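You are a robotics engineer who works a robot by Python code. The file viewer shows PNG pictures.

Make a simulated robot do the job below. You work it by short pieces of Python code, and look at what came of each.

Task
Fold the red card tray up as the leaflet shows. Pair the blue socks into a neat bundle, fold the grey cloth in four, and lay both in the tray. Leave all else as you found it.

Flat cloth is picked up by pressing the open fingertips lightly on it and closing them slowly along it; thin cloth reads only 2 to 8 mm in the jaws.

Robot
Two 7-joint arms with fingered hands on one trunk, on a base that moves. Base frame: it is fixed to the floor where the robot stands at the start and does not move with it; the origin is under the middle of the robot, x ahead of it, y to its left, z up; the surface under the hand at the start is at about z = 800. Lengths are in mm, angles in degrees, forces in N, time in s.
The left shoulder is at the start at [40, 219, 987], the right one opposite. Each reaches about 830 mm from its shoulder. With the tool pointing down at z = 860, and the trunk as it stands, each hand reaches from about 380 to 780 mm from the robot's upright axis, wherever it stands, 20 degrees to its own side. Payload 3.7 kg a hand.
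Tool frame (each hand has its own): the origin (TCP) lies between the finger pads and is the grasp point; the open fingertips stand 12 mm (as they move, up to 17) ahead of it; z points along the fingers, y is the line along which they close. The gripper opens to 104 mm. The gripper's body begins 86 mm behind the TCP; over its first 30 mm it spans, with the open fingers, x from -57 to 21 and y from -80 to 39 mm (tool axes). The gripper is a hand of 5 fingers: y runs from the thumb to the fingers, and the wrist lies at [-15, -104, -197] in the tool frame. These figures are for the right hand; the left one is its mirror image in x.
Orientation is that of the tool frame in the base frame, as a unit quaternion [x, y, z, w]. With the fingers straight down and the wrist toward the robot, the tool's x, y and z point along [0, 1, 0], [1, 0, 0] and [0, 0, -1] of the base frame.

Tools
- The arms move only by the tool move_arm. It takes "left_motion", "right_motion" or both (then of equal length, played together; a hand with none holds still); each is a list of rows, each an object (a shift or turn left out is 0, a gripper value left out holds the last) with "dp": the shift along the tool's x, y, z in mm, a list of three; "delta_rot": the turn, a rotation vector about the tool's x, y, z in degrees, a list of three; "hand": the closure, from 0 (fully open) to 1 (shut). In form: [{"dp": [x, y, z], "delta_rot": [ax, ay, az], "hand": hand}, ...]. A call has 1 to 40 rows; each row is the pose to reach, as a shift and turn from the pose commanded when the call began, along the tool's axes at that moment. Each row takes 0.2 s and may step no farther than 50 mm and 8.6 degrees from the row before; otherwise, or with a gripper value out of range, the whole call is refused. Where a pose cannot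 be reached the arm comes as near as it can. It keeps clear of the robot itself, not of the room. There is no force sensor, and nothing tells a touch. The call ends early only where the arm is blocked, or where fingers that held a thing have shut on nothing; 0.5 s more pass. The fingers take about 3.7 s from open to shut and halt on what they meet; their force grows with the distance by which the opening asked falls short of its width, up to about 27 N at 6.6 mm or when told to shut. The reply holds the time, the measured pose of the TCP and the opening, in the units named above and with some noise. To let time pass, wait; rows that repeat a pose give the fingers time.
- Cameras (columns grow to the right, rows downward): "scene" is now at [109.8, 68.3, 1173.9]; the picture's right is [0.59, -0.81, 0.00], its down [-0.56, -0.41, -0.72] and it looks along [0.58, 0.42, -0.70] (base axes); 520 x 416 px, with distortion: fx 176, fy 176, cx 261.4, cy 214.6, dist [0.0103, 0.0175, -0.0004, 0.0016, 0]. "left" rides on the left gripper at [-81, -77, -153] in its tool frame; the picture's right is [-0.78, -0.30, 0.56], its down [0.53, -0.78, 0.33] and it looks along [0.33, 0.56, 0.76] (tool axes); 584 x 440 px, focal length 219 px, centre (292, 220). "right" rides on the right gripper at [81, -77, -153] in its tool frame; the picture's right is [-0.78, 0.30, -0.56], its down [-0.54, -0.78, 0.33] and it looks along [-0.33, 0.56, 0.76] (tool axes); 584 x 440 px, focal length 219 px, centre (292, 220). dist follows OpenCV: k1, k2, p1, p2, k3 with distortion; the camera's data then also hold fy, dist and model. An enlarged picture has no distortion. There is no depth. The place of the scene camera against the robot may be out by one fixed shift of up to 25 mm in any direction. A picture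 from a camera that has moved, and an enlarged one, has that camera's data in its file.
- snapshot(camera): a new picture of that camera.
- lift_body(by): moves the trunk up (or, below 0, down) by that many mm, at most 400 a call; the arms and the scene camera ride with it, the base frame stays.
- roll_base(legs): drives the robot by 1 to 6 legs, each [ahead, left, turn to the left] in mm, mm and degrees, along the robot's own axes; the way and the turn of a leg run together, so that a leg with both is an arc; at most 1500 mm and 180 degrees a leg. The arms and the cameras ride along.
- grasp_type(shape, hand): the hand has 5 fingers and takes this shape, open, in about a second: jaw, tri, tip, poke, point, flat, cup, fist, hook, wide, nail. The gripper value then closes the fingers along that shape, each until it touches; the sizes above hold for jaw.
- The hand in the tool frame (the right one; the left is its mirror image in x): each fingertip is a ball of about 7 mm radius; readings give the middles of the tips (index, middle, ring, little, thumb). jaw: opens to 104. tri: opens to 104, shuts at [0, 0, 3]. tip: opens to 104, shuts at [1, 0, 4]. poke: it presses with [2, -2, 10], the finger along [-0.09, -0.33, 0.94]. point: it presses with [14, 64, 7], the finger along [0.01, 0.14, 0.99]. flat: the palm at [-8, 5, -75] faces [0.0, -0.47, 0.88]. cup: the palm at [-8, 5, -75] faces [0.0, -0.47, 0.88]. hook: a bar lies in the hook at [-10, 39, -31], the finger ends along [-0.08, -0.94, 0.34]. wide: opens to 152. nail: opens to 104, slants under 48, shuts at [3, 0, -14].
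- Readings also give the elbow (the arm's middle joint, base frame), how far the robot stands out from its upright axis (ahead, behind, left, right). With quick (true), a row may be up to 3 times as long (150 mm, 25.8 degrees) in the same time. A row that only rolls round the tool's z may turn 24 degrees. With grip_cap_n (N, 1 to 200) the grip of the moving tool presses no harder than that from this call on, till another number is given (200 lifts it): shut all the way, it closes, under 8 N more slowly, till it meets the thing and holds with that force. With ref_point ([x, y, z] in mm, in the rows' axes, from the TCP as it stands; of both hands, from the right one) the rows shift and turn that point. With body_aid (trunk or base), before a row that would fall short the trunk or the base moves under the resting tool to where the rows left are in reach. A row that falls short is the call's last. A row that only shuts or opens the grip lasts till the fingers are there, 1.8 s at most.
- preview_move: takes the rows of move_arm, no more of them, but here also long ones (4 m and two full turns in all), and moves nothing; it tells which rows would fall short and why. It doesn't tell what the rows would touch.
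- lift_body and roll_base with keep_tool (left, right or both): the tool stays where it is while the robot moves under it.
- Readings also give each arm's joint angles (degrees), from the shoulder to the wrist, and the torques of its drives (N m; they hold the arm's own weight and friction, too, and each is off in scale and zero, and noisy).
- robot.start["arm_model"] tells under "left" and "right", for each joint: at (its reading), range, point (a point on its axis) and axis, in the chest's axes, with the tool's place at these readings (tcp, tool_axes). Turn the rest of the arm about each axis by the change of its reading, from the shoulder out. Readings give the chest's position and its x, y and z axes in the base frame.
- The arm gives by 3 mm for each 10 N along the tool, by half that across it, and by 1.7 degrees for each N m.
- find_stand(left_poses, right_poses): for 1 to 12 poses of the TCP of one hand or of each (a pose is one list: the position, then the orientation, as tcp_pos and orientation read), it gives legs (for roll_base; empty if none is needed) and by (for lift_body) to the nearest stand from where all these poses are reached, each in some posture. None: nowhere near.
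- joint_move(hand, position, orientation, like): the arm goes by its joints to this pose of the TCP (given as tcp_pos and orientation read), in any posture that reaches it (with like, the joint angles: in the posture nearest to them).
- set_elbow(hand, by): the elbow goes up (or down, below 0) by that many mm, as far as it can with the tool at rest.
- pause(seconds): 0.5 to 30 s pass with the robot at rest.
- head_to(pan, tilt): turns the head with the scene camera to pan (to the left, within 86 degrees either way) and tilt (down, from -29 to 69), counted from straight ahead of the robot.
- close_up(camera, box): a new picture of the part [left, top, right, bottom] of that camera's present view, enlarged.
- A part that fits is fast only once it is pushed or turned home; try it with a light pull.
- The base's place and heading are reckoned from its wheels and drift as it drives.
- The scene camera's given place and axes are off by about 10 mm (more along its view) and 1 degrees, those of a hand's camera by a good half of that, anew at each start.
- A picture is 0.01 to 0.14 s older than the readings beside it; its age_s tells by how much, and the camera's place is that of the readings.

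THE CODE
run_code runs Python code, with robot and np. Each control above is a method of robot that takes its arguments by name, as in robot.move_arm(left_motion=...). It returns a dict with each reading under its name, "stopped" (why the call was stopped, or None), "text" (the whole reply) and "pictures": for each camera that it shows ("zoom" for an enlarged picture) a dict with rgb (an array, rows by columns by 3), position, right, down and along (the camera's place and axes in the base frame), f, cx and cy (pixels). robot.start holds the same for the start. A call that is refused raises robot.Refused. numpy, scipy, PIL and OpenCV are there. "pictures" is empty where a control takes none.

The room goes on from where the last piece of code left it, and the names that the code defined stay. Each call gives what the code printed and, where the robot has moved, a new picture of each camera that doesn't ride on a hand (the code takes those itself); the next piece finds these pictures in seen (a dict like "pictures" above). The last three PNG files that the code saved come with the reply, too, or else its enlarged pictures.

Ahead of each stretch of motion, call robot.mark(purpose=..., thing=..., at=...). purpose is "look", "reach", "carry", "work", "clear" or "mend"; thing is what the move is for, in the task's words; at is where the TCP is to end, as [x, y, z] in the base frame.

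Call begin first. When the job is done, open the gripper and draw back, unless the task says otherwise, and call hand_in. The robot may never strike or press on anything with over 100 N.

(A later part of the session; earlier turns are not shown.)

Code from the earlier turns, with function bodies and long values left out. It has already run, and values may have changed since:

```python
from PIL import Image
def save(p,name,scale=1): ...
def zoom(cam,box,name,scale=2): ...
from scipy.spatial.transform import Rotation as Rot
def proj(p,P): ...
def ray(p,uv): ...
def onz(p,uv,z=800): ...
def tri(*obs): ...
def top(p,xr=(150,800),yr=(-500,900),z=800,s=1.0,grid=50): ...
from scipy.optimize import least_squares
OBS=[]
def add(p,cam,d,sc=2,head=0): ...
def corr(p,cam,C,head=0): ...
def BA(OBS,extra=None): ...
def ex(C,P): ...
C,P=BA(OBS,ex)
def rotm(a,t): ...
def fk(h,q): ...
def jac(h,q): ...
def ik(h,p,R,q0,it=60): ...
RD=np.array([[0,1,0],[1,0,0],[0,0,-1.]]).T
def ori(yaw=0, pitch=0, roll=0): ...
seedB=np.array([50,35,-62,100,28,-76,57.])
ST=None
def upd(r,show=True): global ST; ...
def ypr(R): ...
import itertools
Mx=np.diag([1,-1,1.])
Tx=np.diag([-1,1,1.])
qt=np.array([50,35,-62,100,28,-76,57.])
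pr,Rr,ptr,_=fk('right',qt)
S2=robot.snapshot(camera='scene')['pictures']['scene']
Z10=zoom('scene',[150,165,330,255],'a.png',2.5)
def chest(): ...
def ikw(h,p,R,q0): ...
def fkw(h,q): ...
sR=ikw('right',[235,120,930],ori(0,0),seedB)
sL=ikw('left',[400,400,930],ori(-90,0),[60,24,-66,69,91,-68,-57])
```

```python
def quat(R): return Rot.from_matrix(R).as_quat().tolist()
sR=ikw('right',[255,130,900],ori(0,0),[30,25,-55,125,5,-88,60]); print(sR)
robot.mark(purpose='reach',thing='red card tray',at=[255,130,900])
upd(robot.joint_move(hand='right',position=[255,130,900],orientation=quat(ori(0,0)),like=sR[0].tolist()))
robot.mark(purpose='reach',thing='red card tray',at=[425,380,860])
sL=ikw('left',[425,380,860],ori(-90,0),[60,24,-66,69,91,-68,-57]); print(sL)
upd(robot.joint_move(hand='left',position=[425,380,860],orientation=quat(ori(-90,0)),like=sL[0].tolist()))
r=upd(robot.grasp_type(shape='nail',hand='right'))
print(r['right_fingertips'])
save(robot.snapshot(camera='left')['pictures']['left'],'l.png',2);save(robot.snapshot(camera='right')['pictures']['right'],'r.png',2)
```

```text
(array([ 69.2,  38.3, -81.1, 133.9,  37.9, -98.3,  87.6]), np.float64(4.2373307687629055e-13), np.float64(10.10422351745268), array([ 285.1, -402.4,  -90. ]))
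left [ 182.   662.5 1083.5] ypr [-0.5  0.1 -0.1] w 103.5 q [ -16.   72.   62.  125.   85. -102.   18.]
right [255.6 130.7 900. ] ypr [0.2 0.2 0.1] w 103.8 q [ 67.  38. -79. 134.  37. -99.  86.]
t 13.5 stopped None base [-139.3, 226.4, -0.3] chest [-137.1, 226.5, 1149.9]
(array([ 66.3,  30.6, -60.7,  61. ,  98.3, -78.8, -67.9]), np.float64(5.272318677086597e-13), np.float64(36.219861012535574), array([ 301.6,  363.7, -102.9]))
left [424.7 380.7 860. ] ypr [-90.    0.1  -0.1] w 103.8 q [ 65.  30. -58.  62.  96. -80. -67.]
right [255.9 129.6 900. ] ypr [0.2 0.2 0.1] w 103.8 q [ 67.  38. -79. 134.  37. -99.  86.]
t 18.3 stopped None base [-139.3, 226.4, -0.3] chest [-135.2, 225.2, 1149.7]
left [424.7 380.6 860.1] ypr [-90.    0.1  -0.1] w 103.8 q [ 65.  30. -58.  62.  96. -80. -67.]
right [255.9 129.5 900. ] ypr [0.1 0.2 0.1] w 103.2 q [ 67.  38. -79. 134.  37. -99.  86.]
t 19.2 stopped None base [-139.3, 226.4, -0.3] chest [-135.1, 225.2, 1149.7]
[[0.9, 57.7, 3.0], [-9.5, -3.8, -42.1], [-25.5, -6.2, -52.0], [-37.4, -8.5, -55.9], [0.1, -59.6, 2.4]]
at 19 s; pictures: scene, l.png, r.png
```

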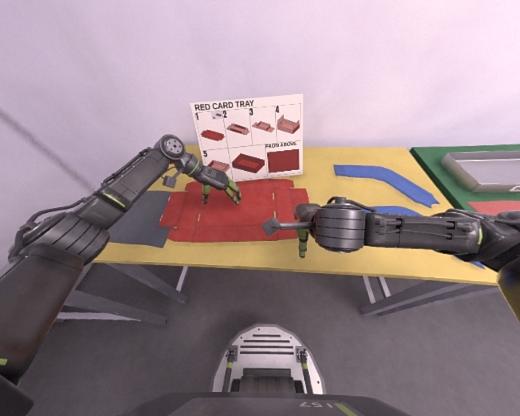

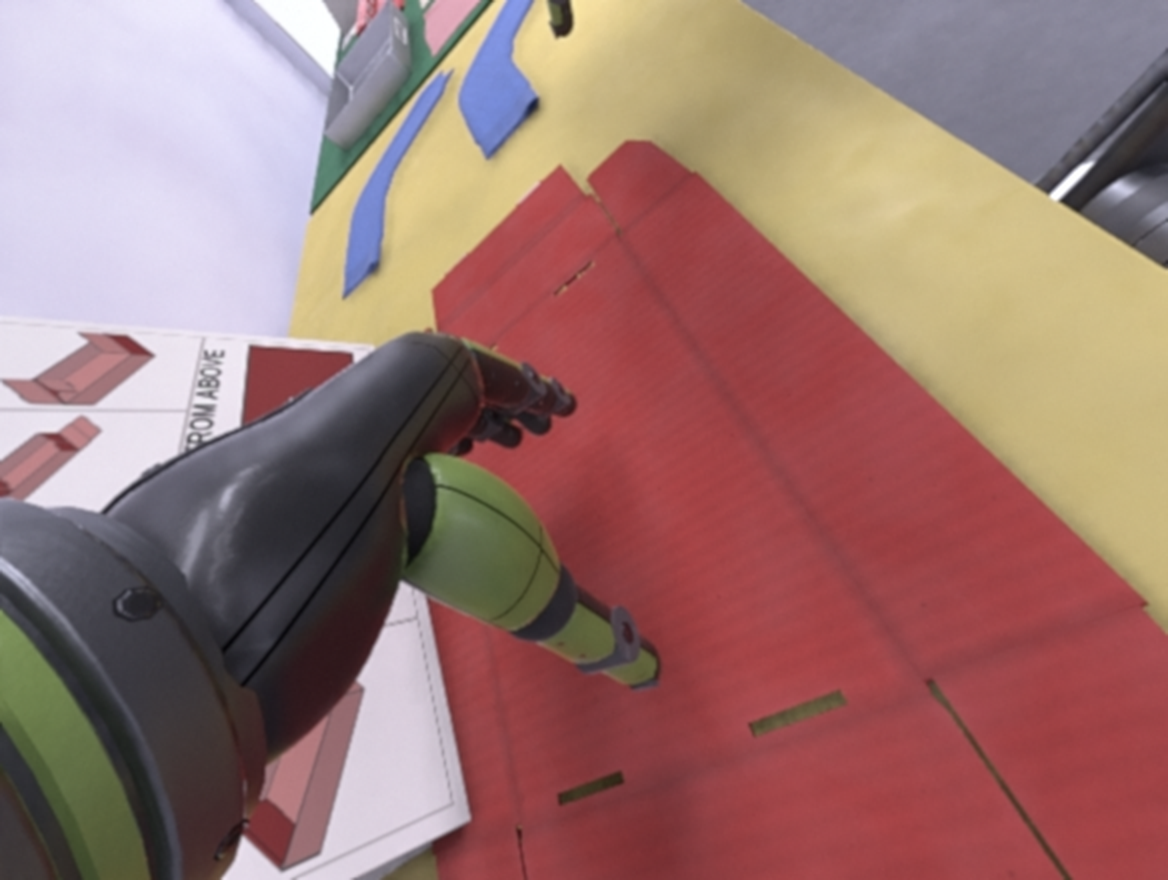

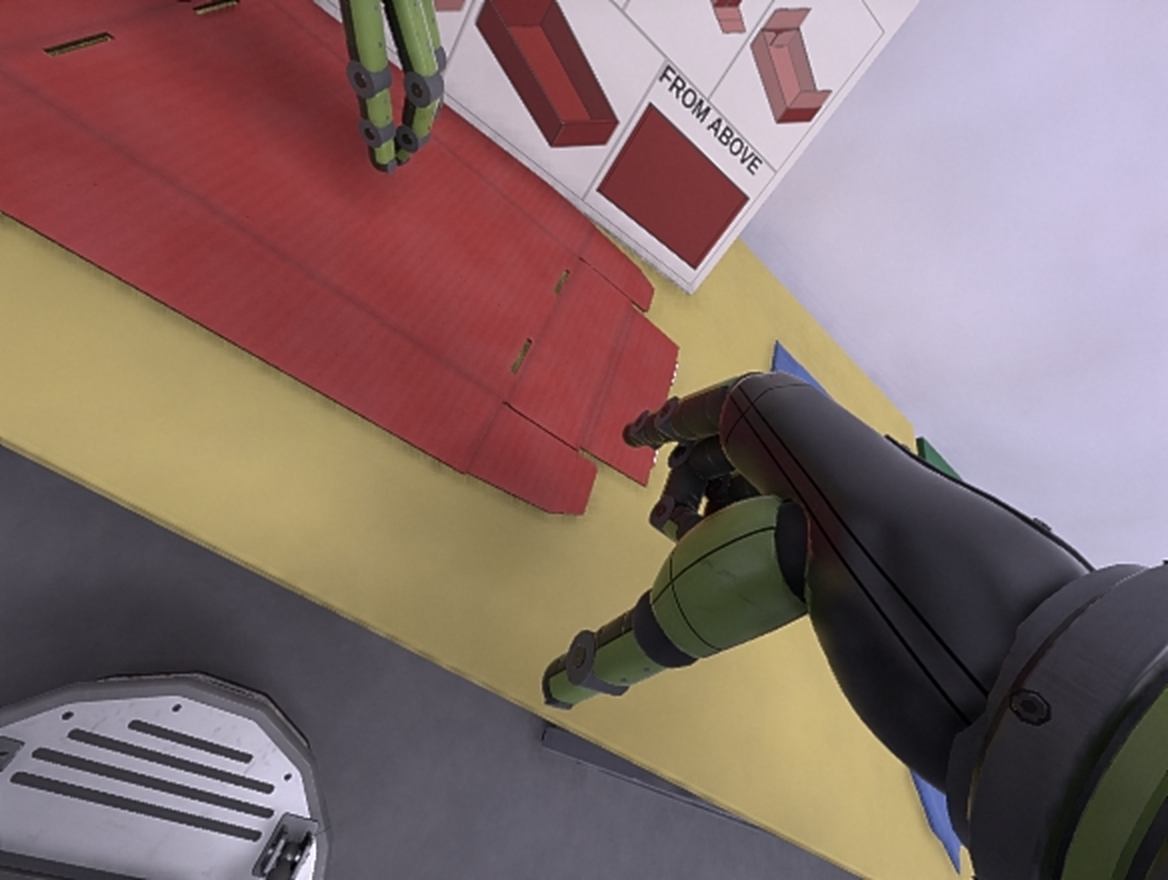

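```python
from scipy.spatial.transform import Slerp
CMD={'left':(np.array([425,380,860.]),ori(-90)),'right':(np.array([255,130,900.]),ori(0))}
HAND={'left':0.0,'right':0.0}
def meas(h): return np.array(ST[h+'_tcp_pos']),Rot.from_quat(ST[h+'_orientation']).as_matrix()
def sync(h): CMD[h]=meas(h)
def expand(h,wps,v=35,w=7.5):
    # wps: dicts p,R,g,n(rows),v ; returns list of (p,R,g)
    p0,R0=CMD[h]; g0=HAND[h]; out=[]
    for wp in wps:
        p1=np.array(wp.get('p',p0),float); R1=wp.get('R',R0); g1=wp.get('g',g0)
        rv=Rot.from_matrix(R0.T@R1).as_rotvec()
        n=max(wp.get('n',1),int(np.ceil(np.linalg.norm(p1-p0)/wp.get('v',v)-1e-6)),int(np.ceil(np.degrees(np.linalg.norm(rv))/w-1e-6)))
        for i in range(1,n+1):
            t=i/n; out.append((p0+(p1-p0)*t,R0@Rot.from_rotvec(rv*t).as_matrix(),g1 if wp.get('gnow') else g0+(g1-g0)*t))
        p0,R0,g0=p1,R1,g1
    return out
def rows(h,seq):
    p0,R0=CMD[h]
    return [dict(dp=(R0.T@(p-p0)).tolist(),delta_rot=np.degrees(Rot.from_matrix(R0.T@R).as_rotvec()).tolist(),hand=float(np.clip(g,0,1))) for p,R,g in seq]
def go(left=None,right=None,preview=False,show=True,**kw):
    seqs={h:expand(h,w) for h,w in(('left',left),('right',right)) if w}
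    n=max(len(s) for s in seqs.values())
    for h in seqs: seqs[h]+= [seqs[h][-1]]*(n-len(seqs[h]))
    if preview:
        st=max(1,int(np.ceil(n/40)))
        r=robot.preview_move(**{h+'_motion':rows(h,s[::-1][::st][::-1]) for h,s in seqs.items()}); print(r['text']); return r
    for i in range(0,n,40):
        r=robot.move_arm(**{h+'_motion':rows(h,s[i:i+40]) for h,s in seqs.items()},**kw); upd(r,False)
        for h,s in seqs.items():
            p,R,g=s[i:i+40][-1]; CMD[h]=(p,R); HAND[h]=g
        if r['stopped']:
            print('STOPPED',r['stopped']); print(r['text'][:600]); break
    if show:
        for h in('left','right'):
            p,R=meas(h); print(h,p,'err',p-CMD[h][0],'ypr',ypr(R),'w',r[h+'_width'],'q',np.round(r[h+'_joint angles']))
        print('t',r['time_s'])
    return r
def force(h,tau0):
    q=np.array(ST[h+'_joint angles']); J=jac(h,q)[:3]/1000; c,A=chest()
    d=np.array(ST[h+'_joint torques'])-tau0; W=np.diag([1,1,1,1,3,3,3.])
    return -A@np.linalg.lstsq(W@J.T,W@d,rcond=None)[0]
def tau(h): return np.array(ST[h+'_joint torques'])
def snap(cam,name=None,sc=2):
    p=robot.snapshot(camera=cam)['pictures'][cam]
    if name: save(p,name,sc)
    return p
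Z12=zoom('left',[250,290,500,440],'a.png');Z13=zoom('right',[190,110,360,270],'b.png');Z14=zoom('right',[0,0,160,120],'c.png')
```

```text
at 19 s; pictures: a.png, b.png, c.png
```

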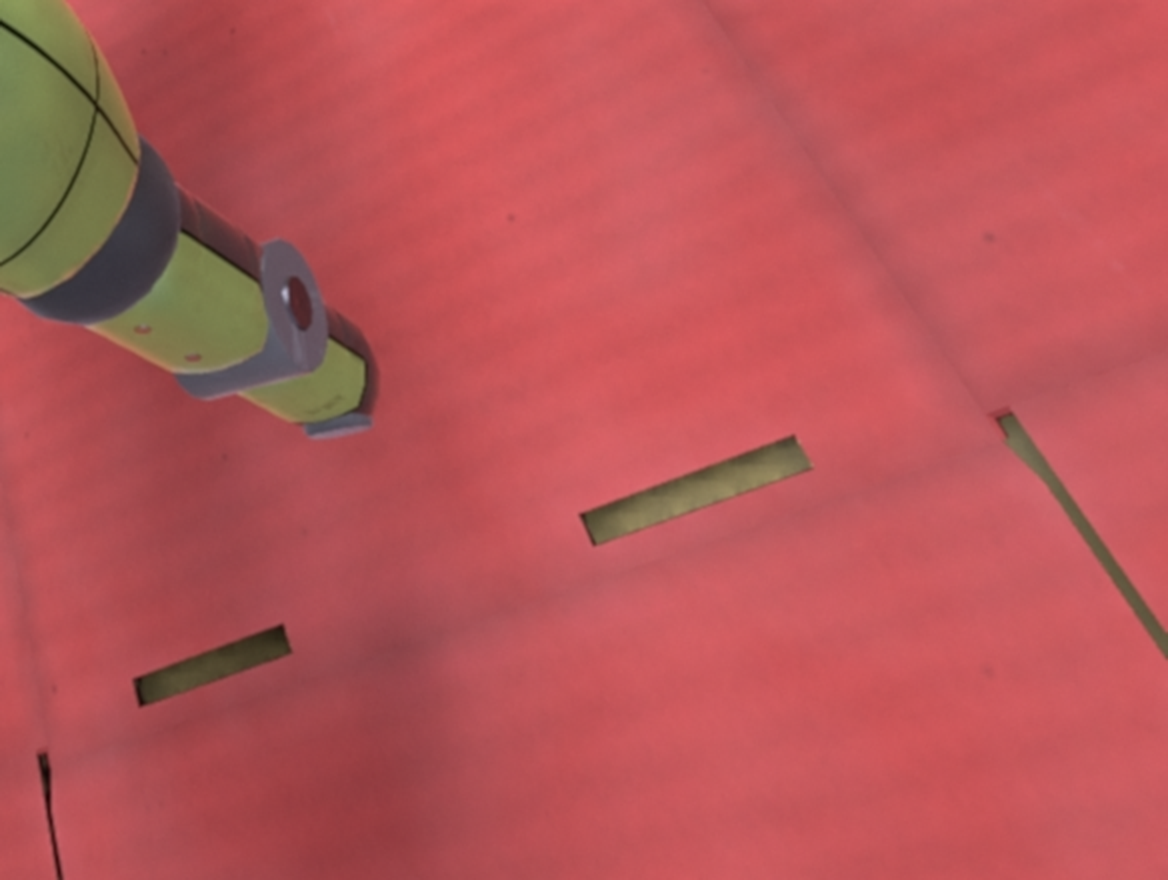

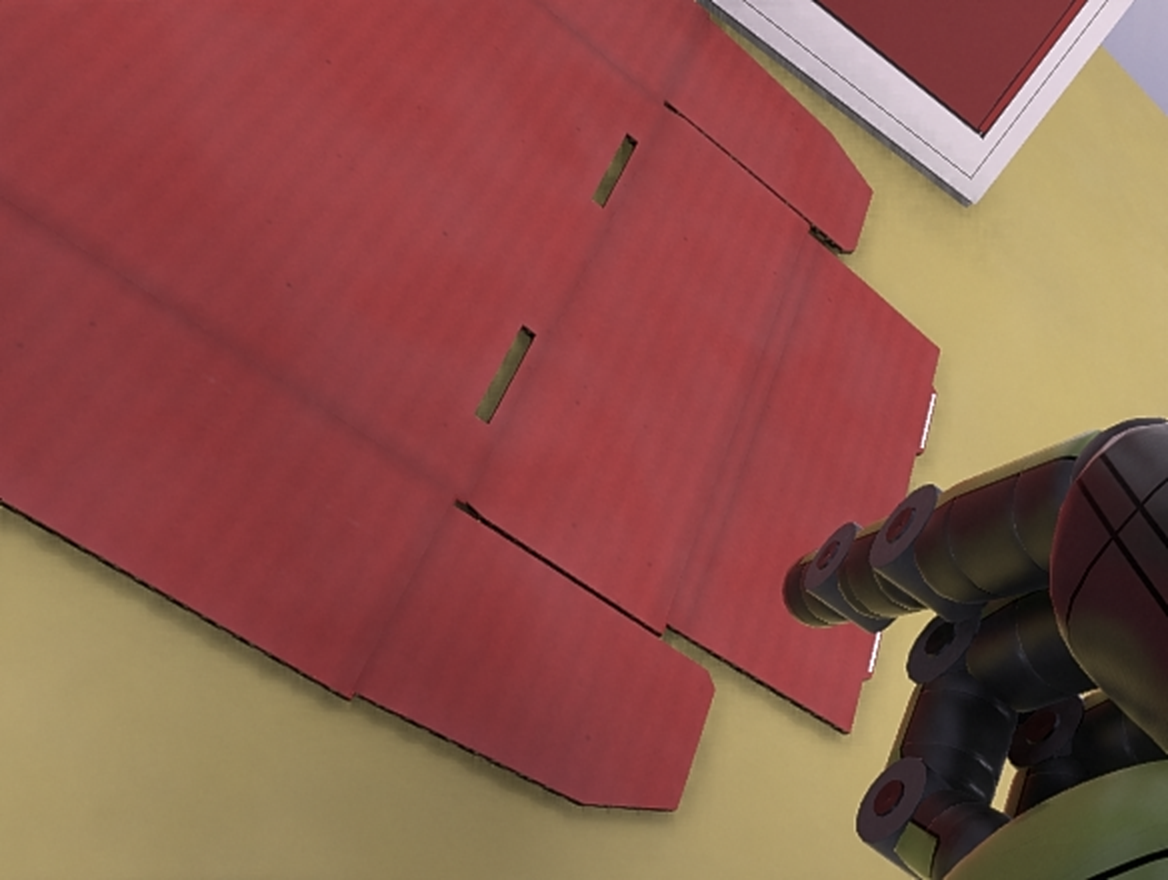

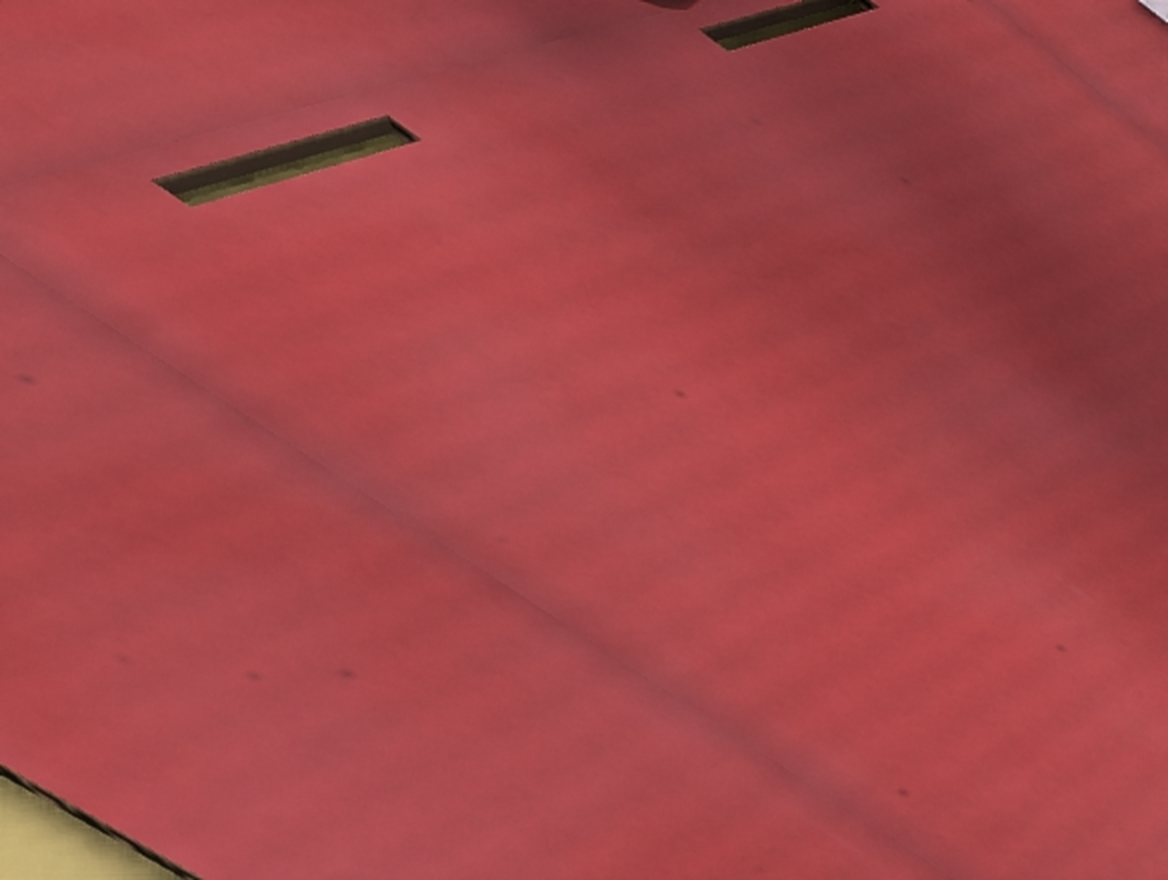

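```python
n0=len(OBS)
add(Z12,'left',dict(LNa=(580,513),LNb=(595,546),LNc=(813,467),LNd=(795,435),LFa=(133,679),LFb=(140,707),LFc=(292,652),LFd=(284,624)))
add(Z13,'right',dict(RFa=(627,134),RFb=(638,141),RFc=(603,208),RFd=(592,201),RNa=(523,325),RNb=(536,333),RNc=(488,423),RNd=(474,415),IF=(939,350),IN=(849,731),EN1=(583,803),EN2=(677,809),EN3=(714,688),WNR=(351,698),EF1=(831,133),EF2=(872,192),EF3=(854,250),LBR=(973,204)))
add(Z14,'right',dict(LNc=(150,180),LNd=(191,207),LNa=(421,140),LNb=(388,115),LFc=(699,29),LFd=(728,51),LFa=(879,7)))
add(Z10,'scene',dict(LBL=(419,338),LBR=(1103,262),CL=(96,795),WNL=(302,752),WNR=(928,739),IF=(1129,367),IN=(1186,610),EN1=(1061,722),EN2=(1109,701),EF1=(994,298),EF2=(1036,309),RFa=(889,395),RFb=(897,395),RFc=(900,442),RFd=(892,442),RNa=(899,529),RNb=(908,529),RNc=(912,586),RNd=(903,586),LNb=(357,542),LNa=(365,542),LNd=(353,599),LNc=(344,599),LFb=(391,408),LFa=(399,408),LFd=(388,454),LFc=(380,454)),sc=2.5)
EP=[0]*n0+[1]*(len(OBS)-n0)
def BA2(OBS,EP,extra=None):
    names=sorted({o[2] for o in OBS}); X0=[]
    for n in names:
        ob=[(o[0],o[3]) for o in OBS if o[2]==n]; X0.append(P.get(n,onz(*ob[0],805)))
    def un(v): return dict(scene=v[:9],left=v[9:15],right=v[15:21]),v[21:24],dict(zip(names,v[24:].reshape(-1,3)))
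    def f(v):
        C,e,P=un(v); r=[]; cache={}; Re=rotm([0,0,1],np.radians(e[2]))
        for (p,cam,k,uv,h),ep in zip(OBS,EP):
            if id(p) not in cache: cache[id(p)]=corr(p,cam,C,h)
            X=P[k] if ep else Re@P[k]+[e[0],e[1],0]
            r+=list((proj(cache[id(p)],X)-uv)/1.5)
        r+=list(C['scene']/np.array([.7,.7,.7,6,6,9,10,10,10]))+list(C['left']/np.array([.4,.4,.4,4,4,5]))+list(C['right']/np.array([.4,.4,.4,4,4,5]))+list(e/[5,5,.5])
        if extra: r+=extra(C,P)
        return np.array(r)
    s=least_squares(f,np.r_[np.zeros(24),np.ravel(X0)],loss='soft_l1')
    C,e,Pn=un(s.x); print('rms',np.sqrt(np.mean(s.fun**2)),'max',np.abs(s.fun).max(),e)
    return C,Pn
C,P=BA2(OBS,EP,ex)
for k in C: print(k,np.round(C[k],2).tolist())
for k in P: print(k,P[k])
```

```text
rms 0.4235773458806193 max 2.1014331200585454 [1.  3.2 0.1]
scene [-0.57, -0.71, 0.97, -0.52, 0.72, 12.09, 9.51, 0.8, 14.87]
left [0.57, -0.08, -0.04, -0.6, 2.38, 5.81]
right [0.54, 0.49, 0.81, -8.35, -3.08, -10.51]
CL [269.8 558.2 804. ]
EF1 [590.7 117.  807.3]
EF2 [581.6  92.4 805. ]
EF3 [543.4  92.5 805.8]
EN1 [296.4 115.9 805.3]
EN2 [307.8  91.4 806.2]
EN3 [345.7  91.6 805.5]
IF [529.6  45.6 806.5]
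IN [358.6  45.1 806.3]
LBL [568.1 463.2 804.8]
LBR [623.2  45.6 806. ]
LFa [509.4 463.8 805.9]
LFb [509.3 468.3 805.9]
LFc [472.7 468.  806. ]
LFd [472.9 463.6 805.9]
LNa [411.7 463.1 806. ]
LNb [411.9 467.7 805.9]
LNc [375.1 467.4 806.1]
LNd [375.2 463.  806. ]
RFa [511.2 184.8 805.9]
RFb [511.5 180.5 806. ]
RFc [475.  180.4 805.9]
RFd [474.7 184.6 805.9]
RNa [413.9 184.6 805.9]
RNb [414.  180.3 805.9]
RNc [377.3 180.3 805.9]
RNd [377.2 184.4 805.8]
WNL [288.3 467.7 805.8]
WNR [289.8 177.9 805.4]
at 19 s; pictures: none, as the robot has not moved
```

```python
robot.mark(purpose='reach',thing='red card tray',at=[425,380,812])
go(left=[dict(p=[425,380,824],v=15)])
t0=tau('left'); print(t0, ST['left_fingertips'])
for z in np.arange(821,803,-2.5):
    go(left=[dict(p=[425,380,z])],show=False)
    e=meas('left')[0]-CMD['left'][0]; F=force('left',t0)
    print(z,e,F,ypr(meas('left')[1]),np.array(ST['left_fingertips'])[[0,1,4]].ravel())
    if e[2]>1.5 or F[2]>6: break
```

```text
left [424.6 380.6 824.1] err [-0.4  0.6  0.1] ypr [-90.    0.1  -0.1] w 103.8 q [ 62.  29. -58.  59.  95. -78. -71.]
right [255.9 129.6 899.9] err [ 0.9 -0.4 -0.1] ypr [0.2 0.1 0.1] w 103.8 q [ 67.  38. -79. 134.  37. -99.  86.]
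t 20.2
[17.8  1.7  6.2  2.   0.7  0.4  0. ] [[-5.3, 57.8, 3.4], [11.0, 59.3, 3.9], [28.6, 59.9, 0.1], [43.4, 57.1, -19.0], [0.2, -58.7, 1.3]]
821.0 [-0.5  0.3  0.4] [ 0.2 -0.5  1.3] [-90.    0.2  -0.1] [ -5.3  57.8   3.4  11.   59.3   3.9   0.2 -58.7   1.3]
818.5 [-0.2  0.1  2.4] [-0.3  0.2  5. ] [-89.9   0.3  -0. ] [ -5.3  57.8   3.4  11.   59.3   3.9   0.2 -58.7   1.3]
at 21 s; pictures: scene
```

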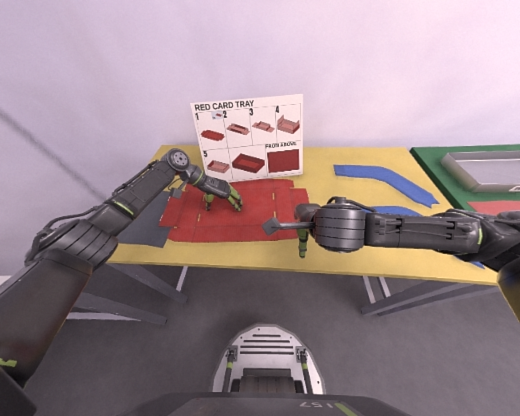

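```python
robot.mark(purpose='carry',thing='red card tray',at=[370,282,817])
go(left=[dict(p=[425,380,817.5],R=ori(-90,1.3)),dict(p=[408,355,817.5],v=8)])
print(force('left',t0))
Z=zoom('scene',[100,150,340,260],'a.png',2.5); Lp=snap('left','l.png')
```

```text
left [408.9 355.6 820.2] err [0.9 0.6 2.7] ypr [-89.7   1.5   0.3] w 103.8 q [ 59.  30. -57.  66.  94. -75. -66.]
right [255.8 129.7 900. ] err [ 0.8 -0.3  0. ] ypr [0.2 0.2 0.1] w 103.8 q [ 67.  38. -79. 134.  37. -99.  86.]
t 22.5
[1.7 0.6 5.2]
at 22 s; pictures: scene, a.png, l.png
```

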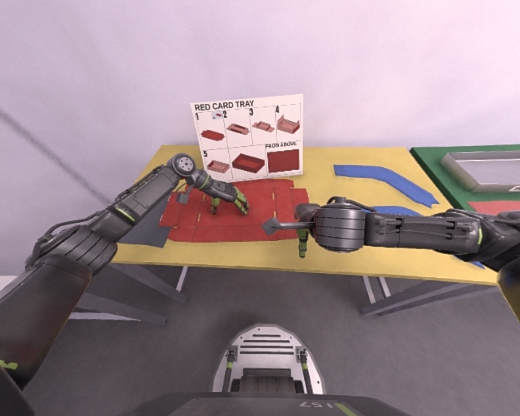

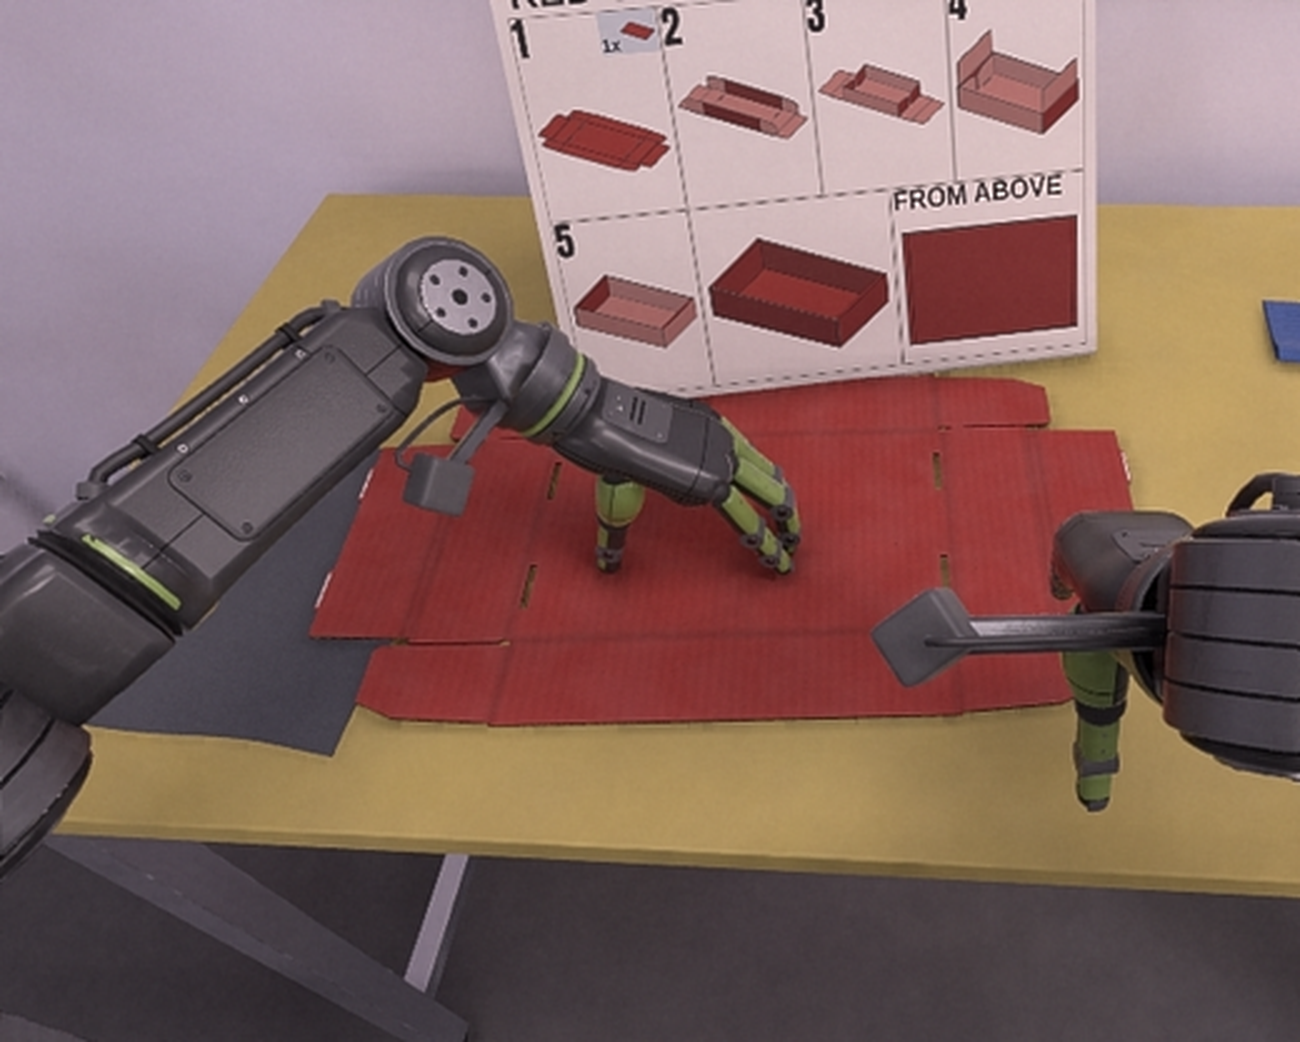

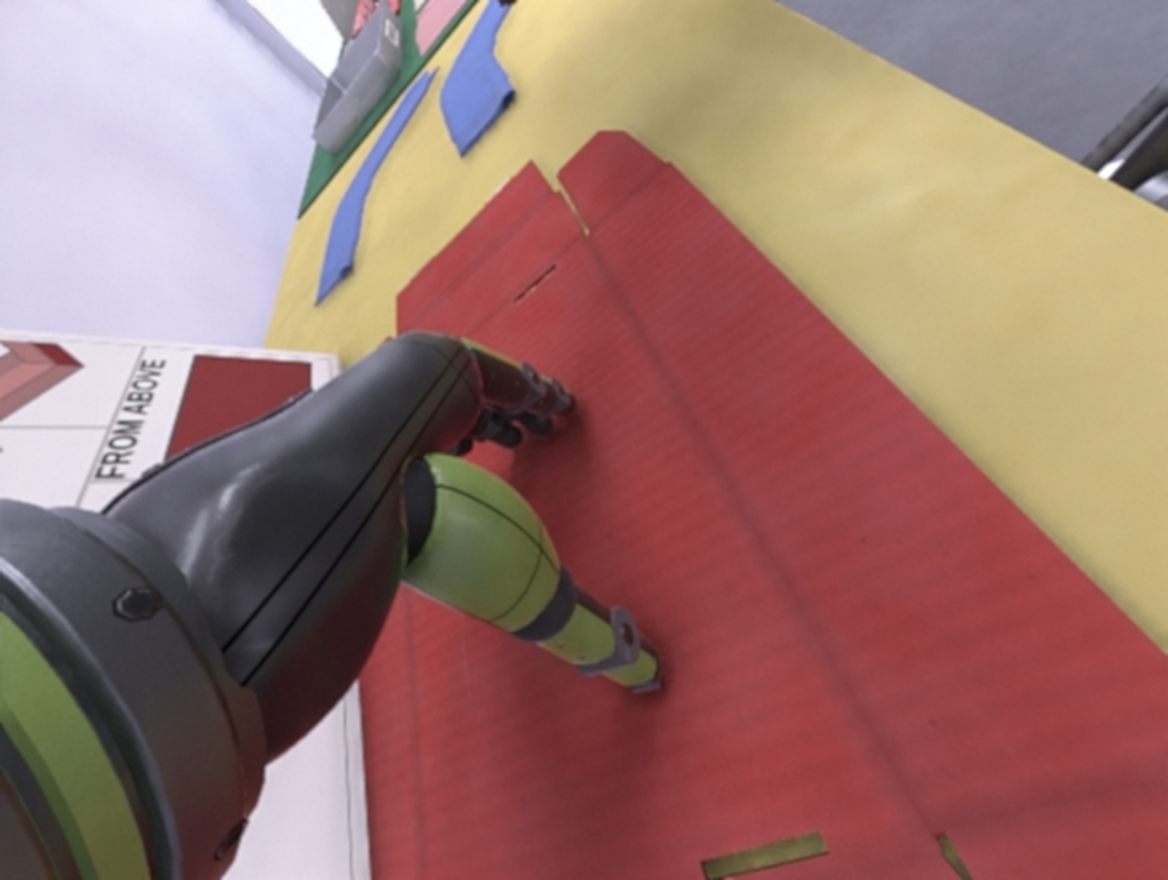

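```python
Za=zoom('scene',[150,165,330,255],'a.png',2.5)
for nm,uv in dict(WNL=(302,752),CL=(96,795),IF=(1129,367)).items(): print(nm,onz(corr(Z10,'scene',C),np.array(uv)/2.5,806))
print(Za['position'],Z10['position'],Za['along'],Z10['along'])
a=top(corr(Za,'scene',C),xr=(250,640),yr=(20,640),z=806,s=2,grid=0); b=top(corr(Z10,'scene',C),xr=(250,640),yr=(20,640),z=806,s=2,grid=0)
Image.fromarray(((a.astype(int)+b)//2).astype('uint8')).save('b.png')
Zb=zoom('right',[200,40,380,175],'c.png')
```

```text
WNL [288.4 467.8 806. ]
CL [268.3 557.3 806. ]
IF [529.4  44.8 806. ]
[ -15.5  224.7 1322.4] [ -16.9  227.3 1323.2] [ 0.6 -0.  -0.8] [ 0.6 -0.  -0.8]
at 22 s; pictures: a.png, b.png, c.png
```

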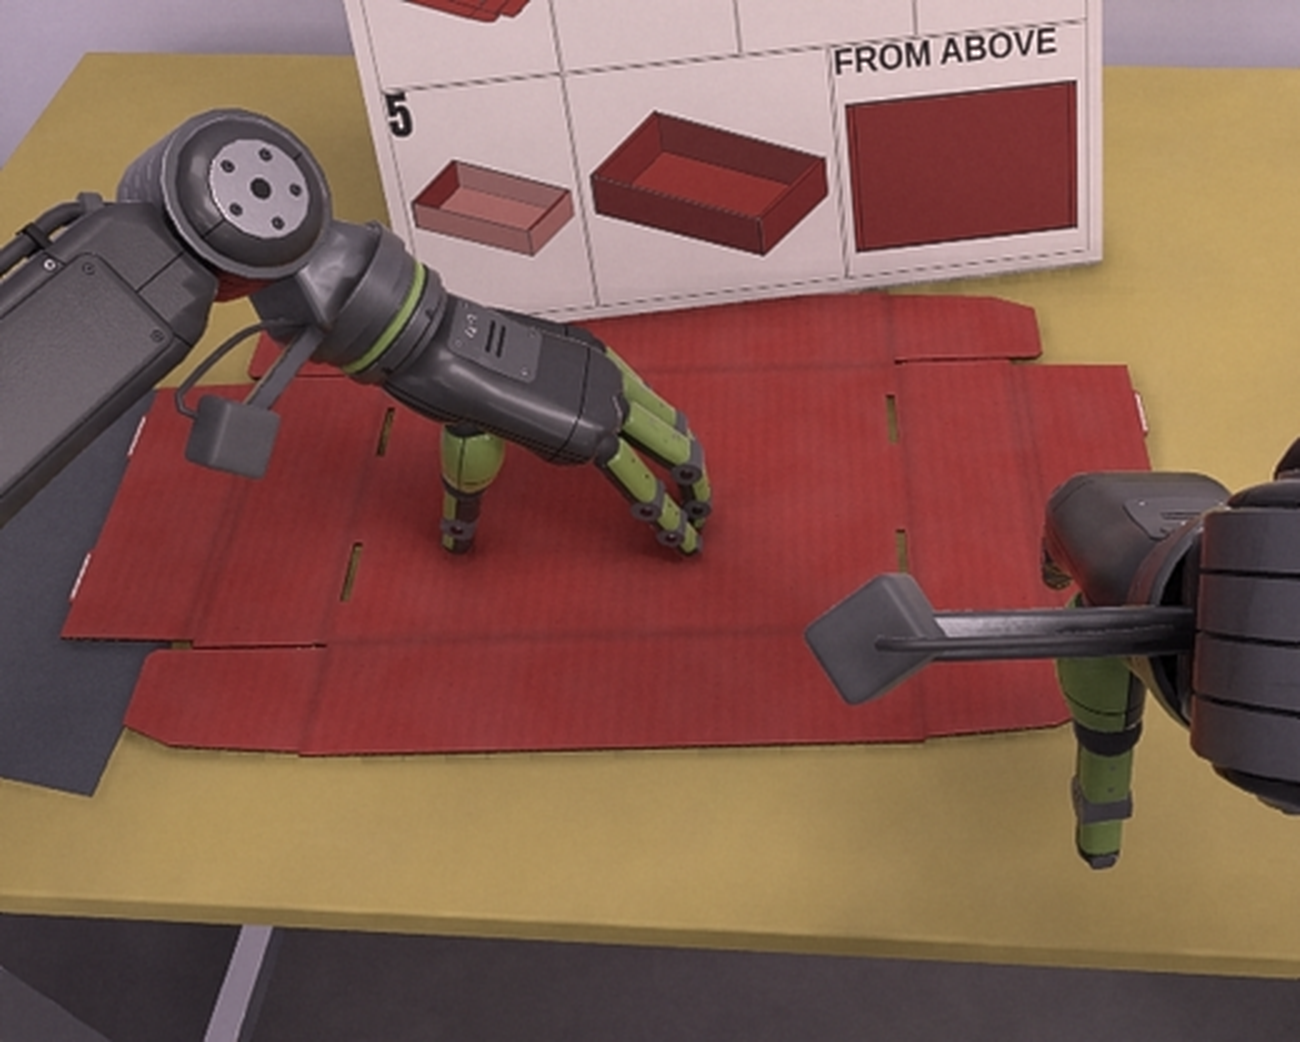

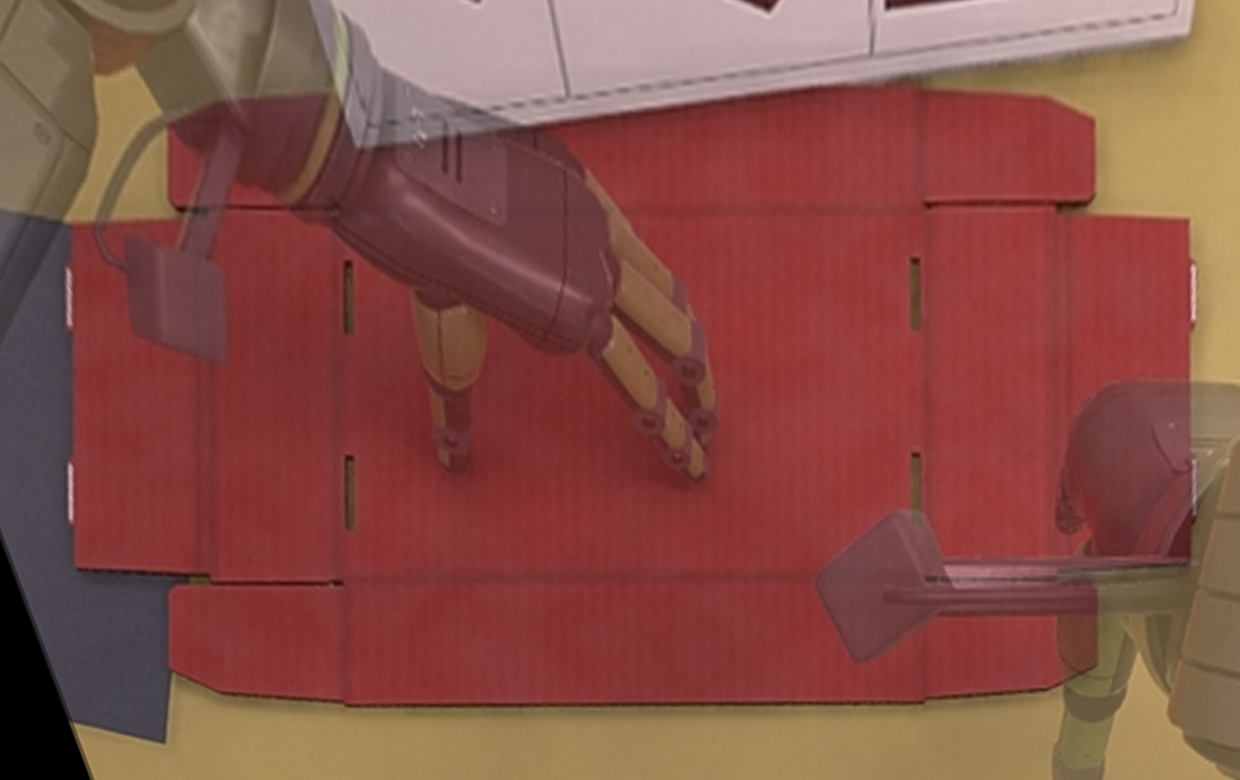

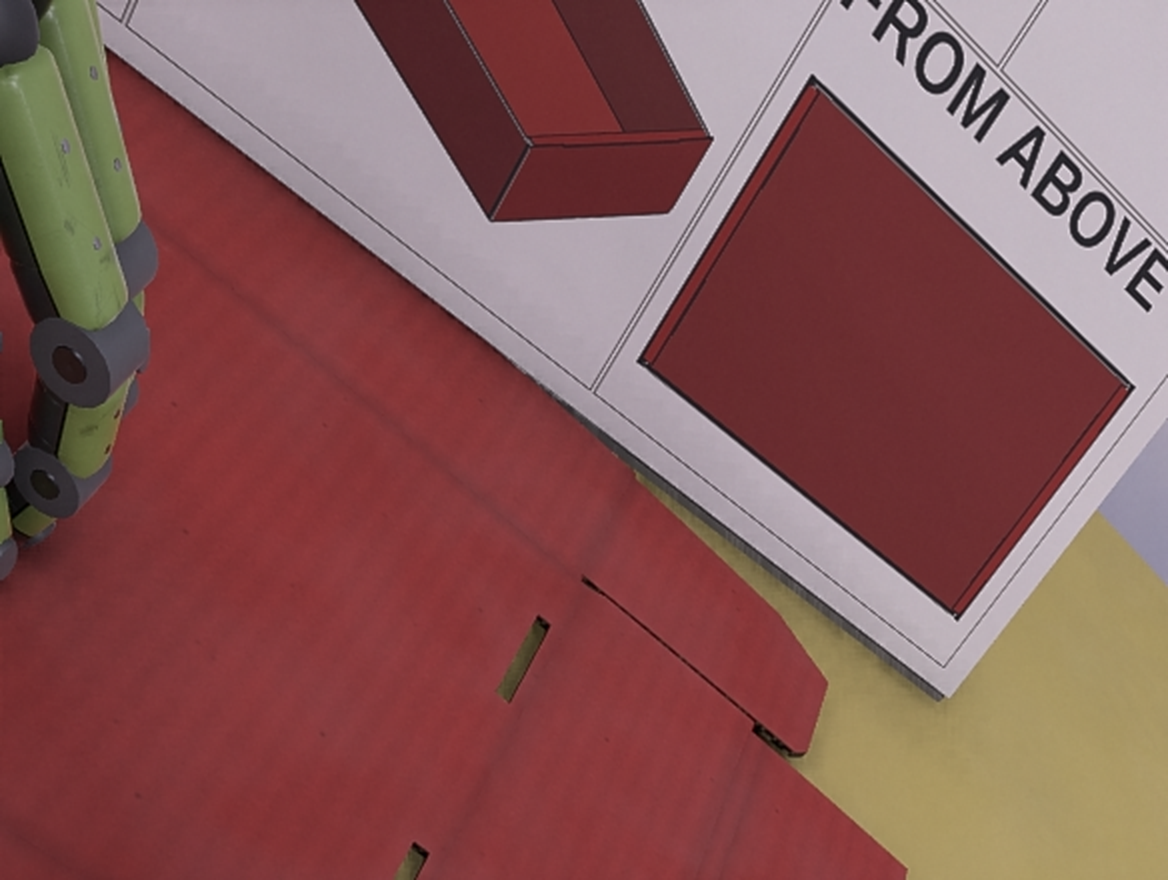

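```python
robot.mark(purpose='reach',thing='near long wall of the red card tray',at=[285,235,835])
go(left=[dict(p=[410,357,826]),dict(p=[440,385,826],n=3),dict(p=[440,385,817],n=3)],right=[dict(p=[285,235,835],g=0.65,n=12)])
print(ST['right_fingertips'])
Zr=zoom('right',[230,170,430,370],'a.png'); Zl=snap('left','l.png'); Zs=zoom('scene',[200,175,340,275],'b.png')
```

```text
left [440.2 385.2 819.9] err [0.2 0.2 2.9] ypr [-90.1   1.6   0.2] w 103.8 q [ 63.  26. -56.  51.  95. -79. -76.]
right [285.6 235.  835. ] err [0.6 0.  0. ] ypr [ 0.2  0.1 -0.1] w 41.1 q [ 63.  18. -86. 113.  27. -96.  89.]
t 25.4
[[1.9, 26.9, -13.8], [-9.2, -3.6, -47.3], [-24.5, -6.9, -55.3], [-35.3, -7.4, -61.7], [0.9, -27.0, -15.9]]
at 25 s; pictures: scene, a.png, l.png, b.png
```

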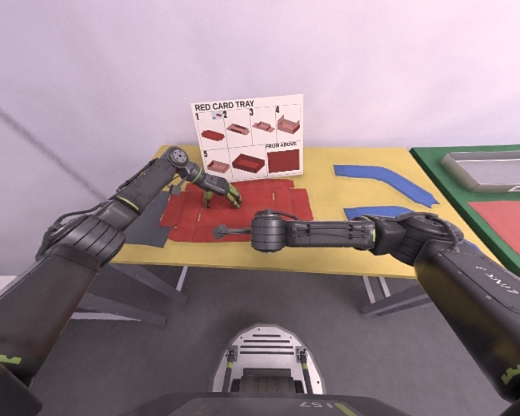

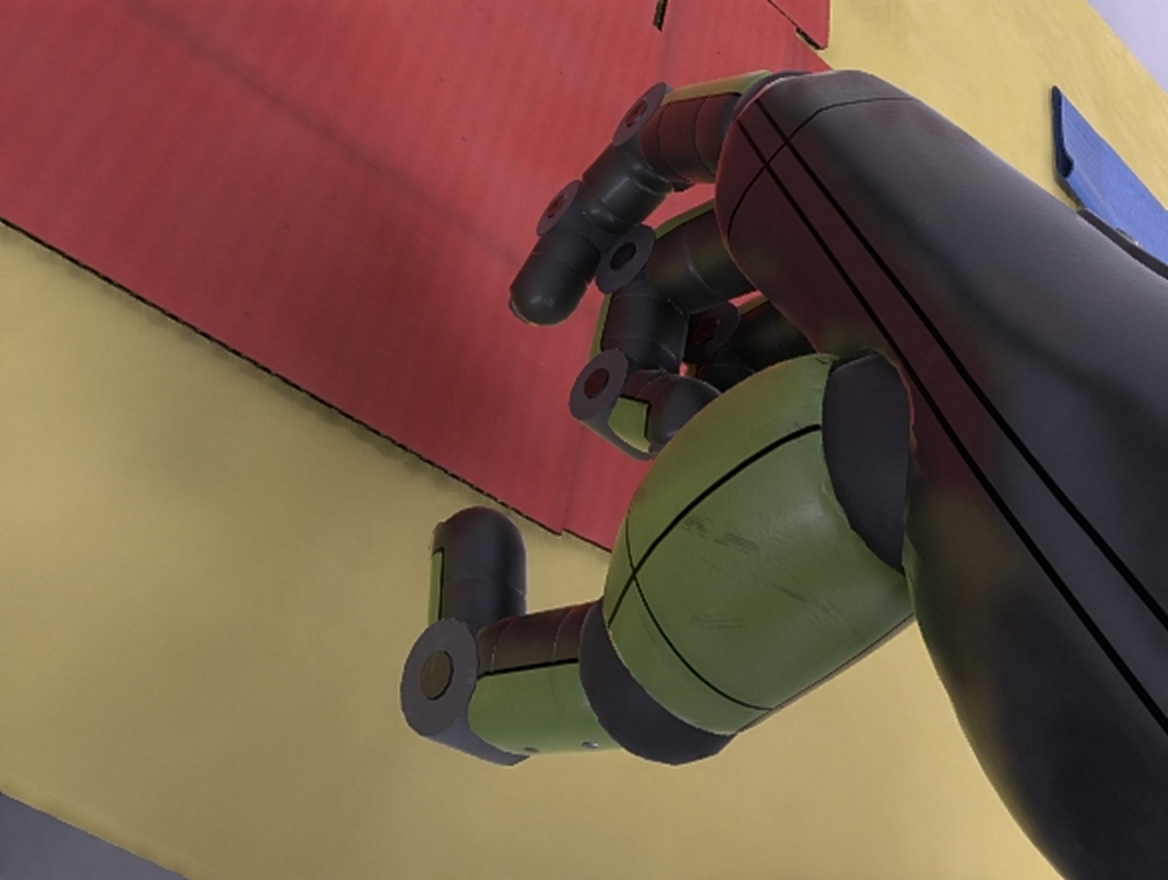

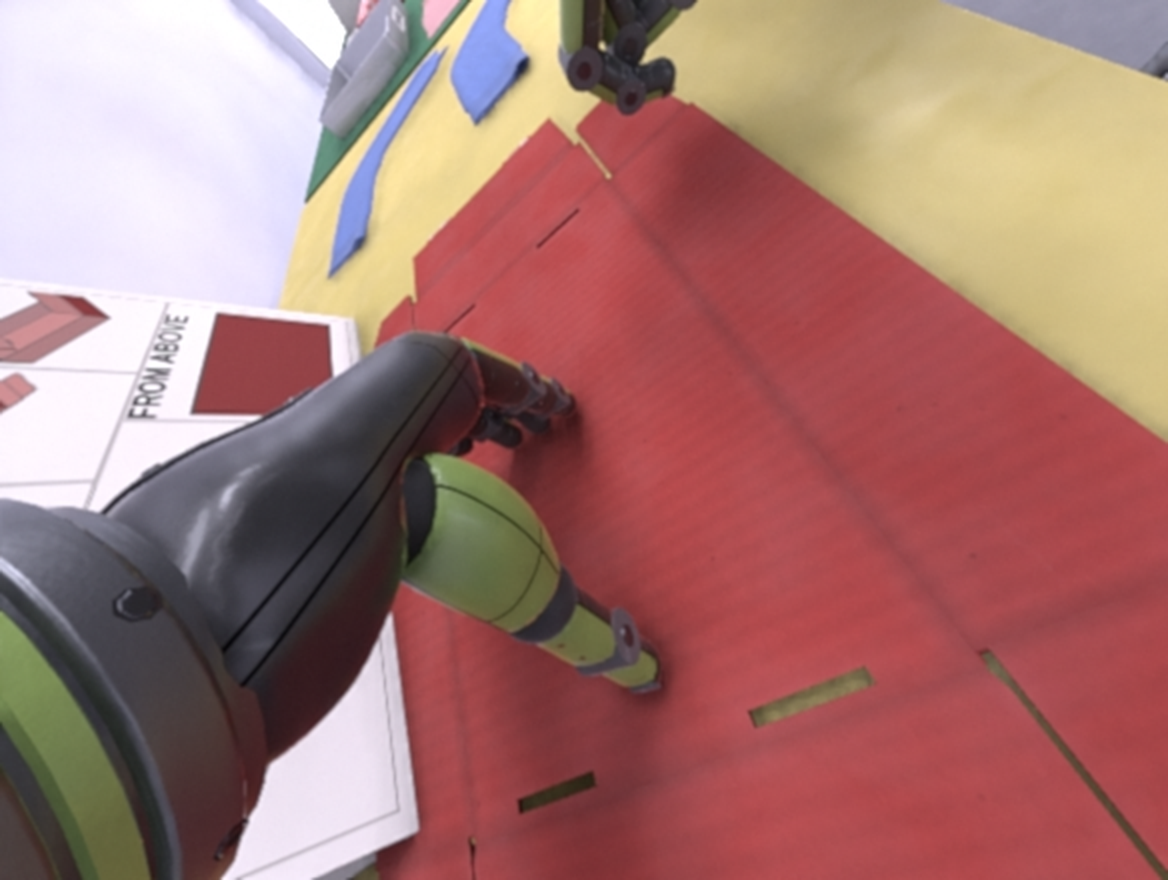

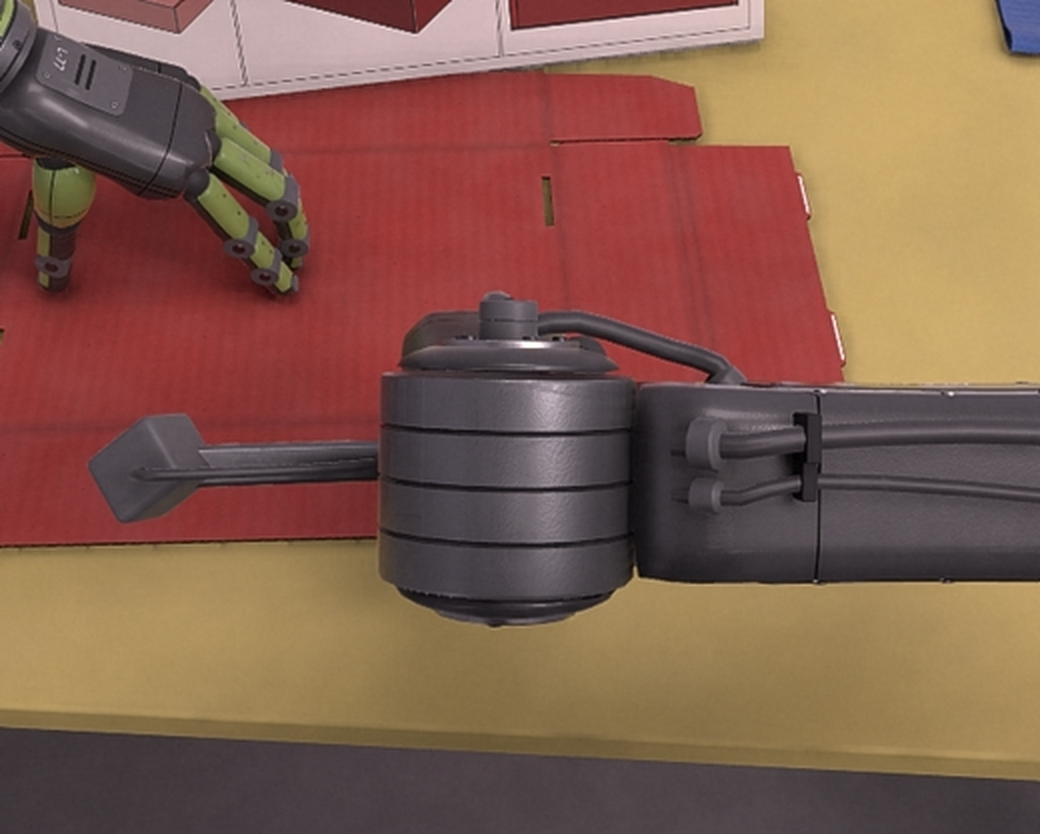

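```python
def intool(h,p,uv,x,sc=2):
    pt,R=meas(h); o,d=ray(p,np.array(uv)/sc); o=R.T@(o-pt); d=R.T@d
    return o+d*(x-o[0])/d[0]
for nm,pp in(('raw',Zr),('corr',corr(Zr,'right',C))):
    print(nm,'ttip',intool('right',pp,(480,550),0.9),'tIP',intool('right',pp,(436,675),9),'itip',intool('right',pp,(548,288),1.9),'iDIP',intool('right',pp,(558,207),10),'iPIP',intool('right',pp,(638,112),11))
Zq=zoom('left',[260,0,360,75],'a.png'); Zq2=zoom('right',[290,270,350,345],'b.png')
```

```text
raw ttip [  0.9 -33.3 -34.9] tIP [  9.  -53.5 -44.6] itip [  1.9  12.7 -35.7] iDIP [ 10.   21.2 -44.3] iPIP [ 11.   33.  -60.8]
corr ttip [  0.9 -31.3 -22.4] tIP [  9.  -54.2 -31.2] itip [  1.9  21.1 -24.6] iDIP [ 10.   32.2 -33.1] iPIP [ 11.   45.4 -52.4]
at 25 s; pictures: a.png, b.png
```

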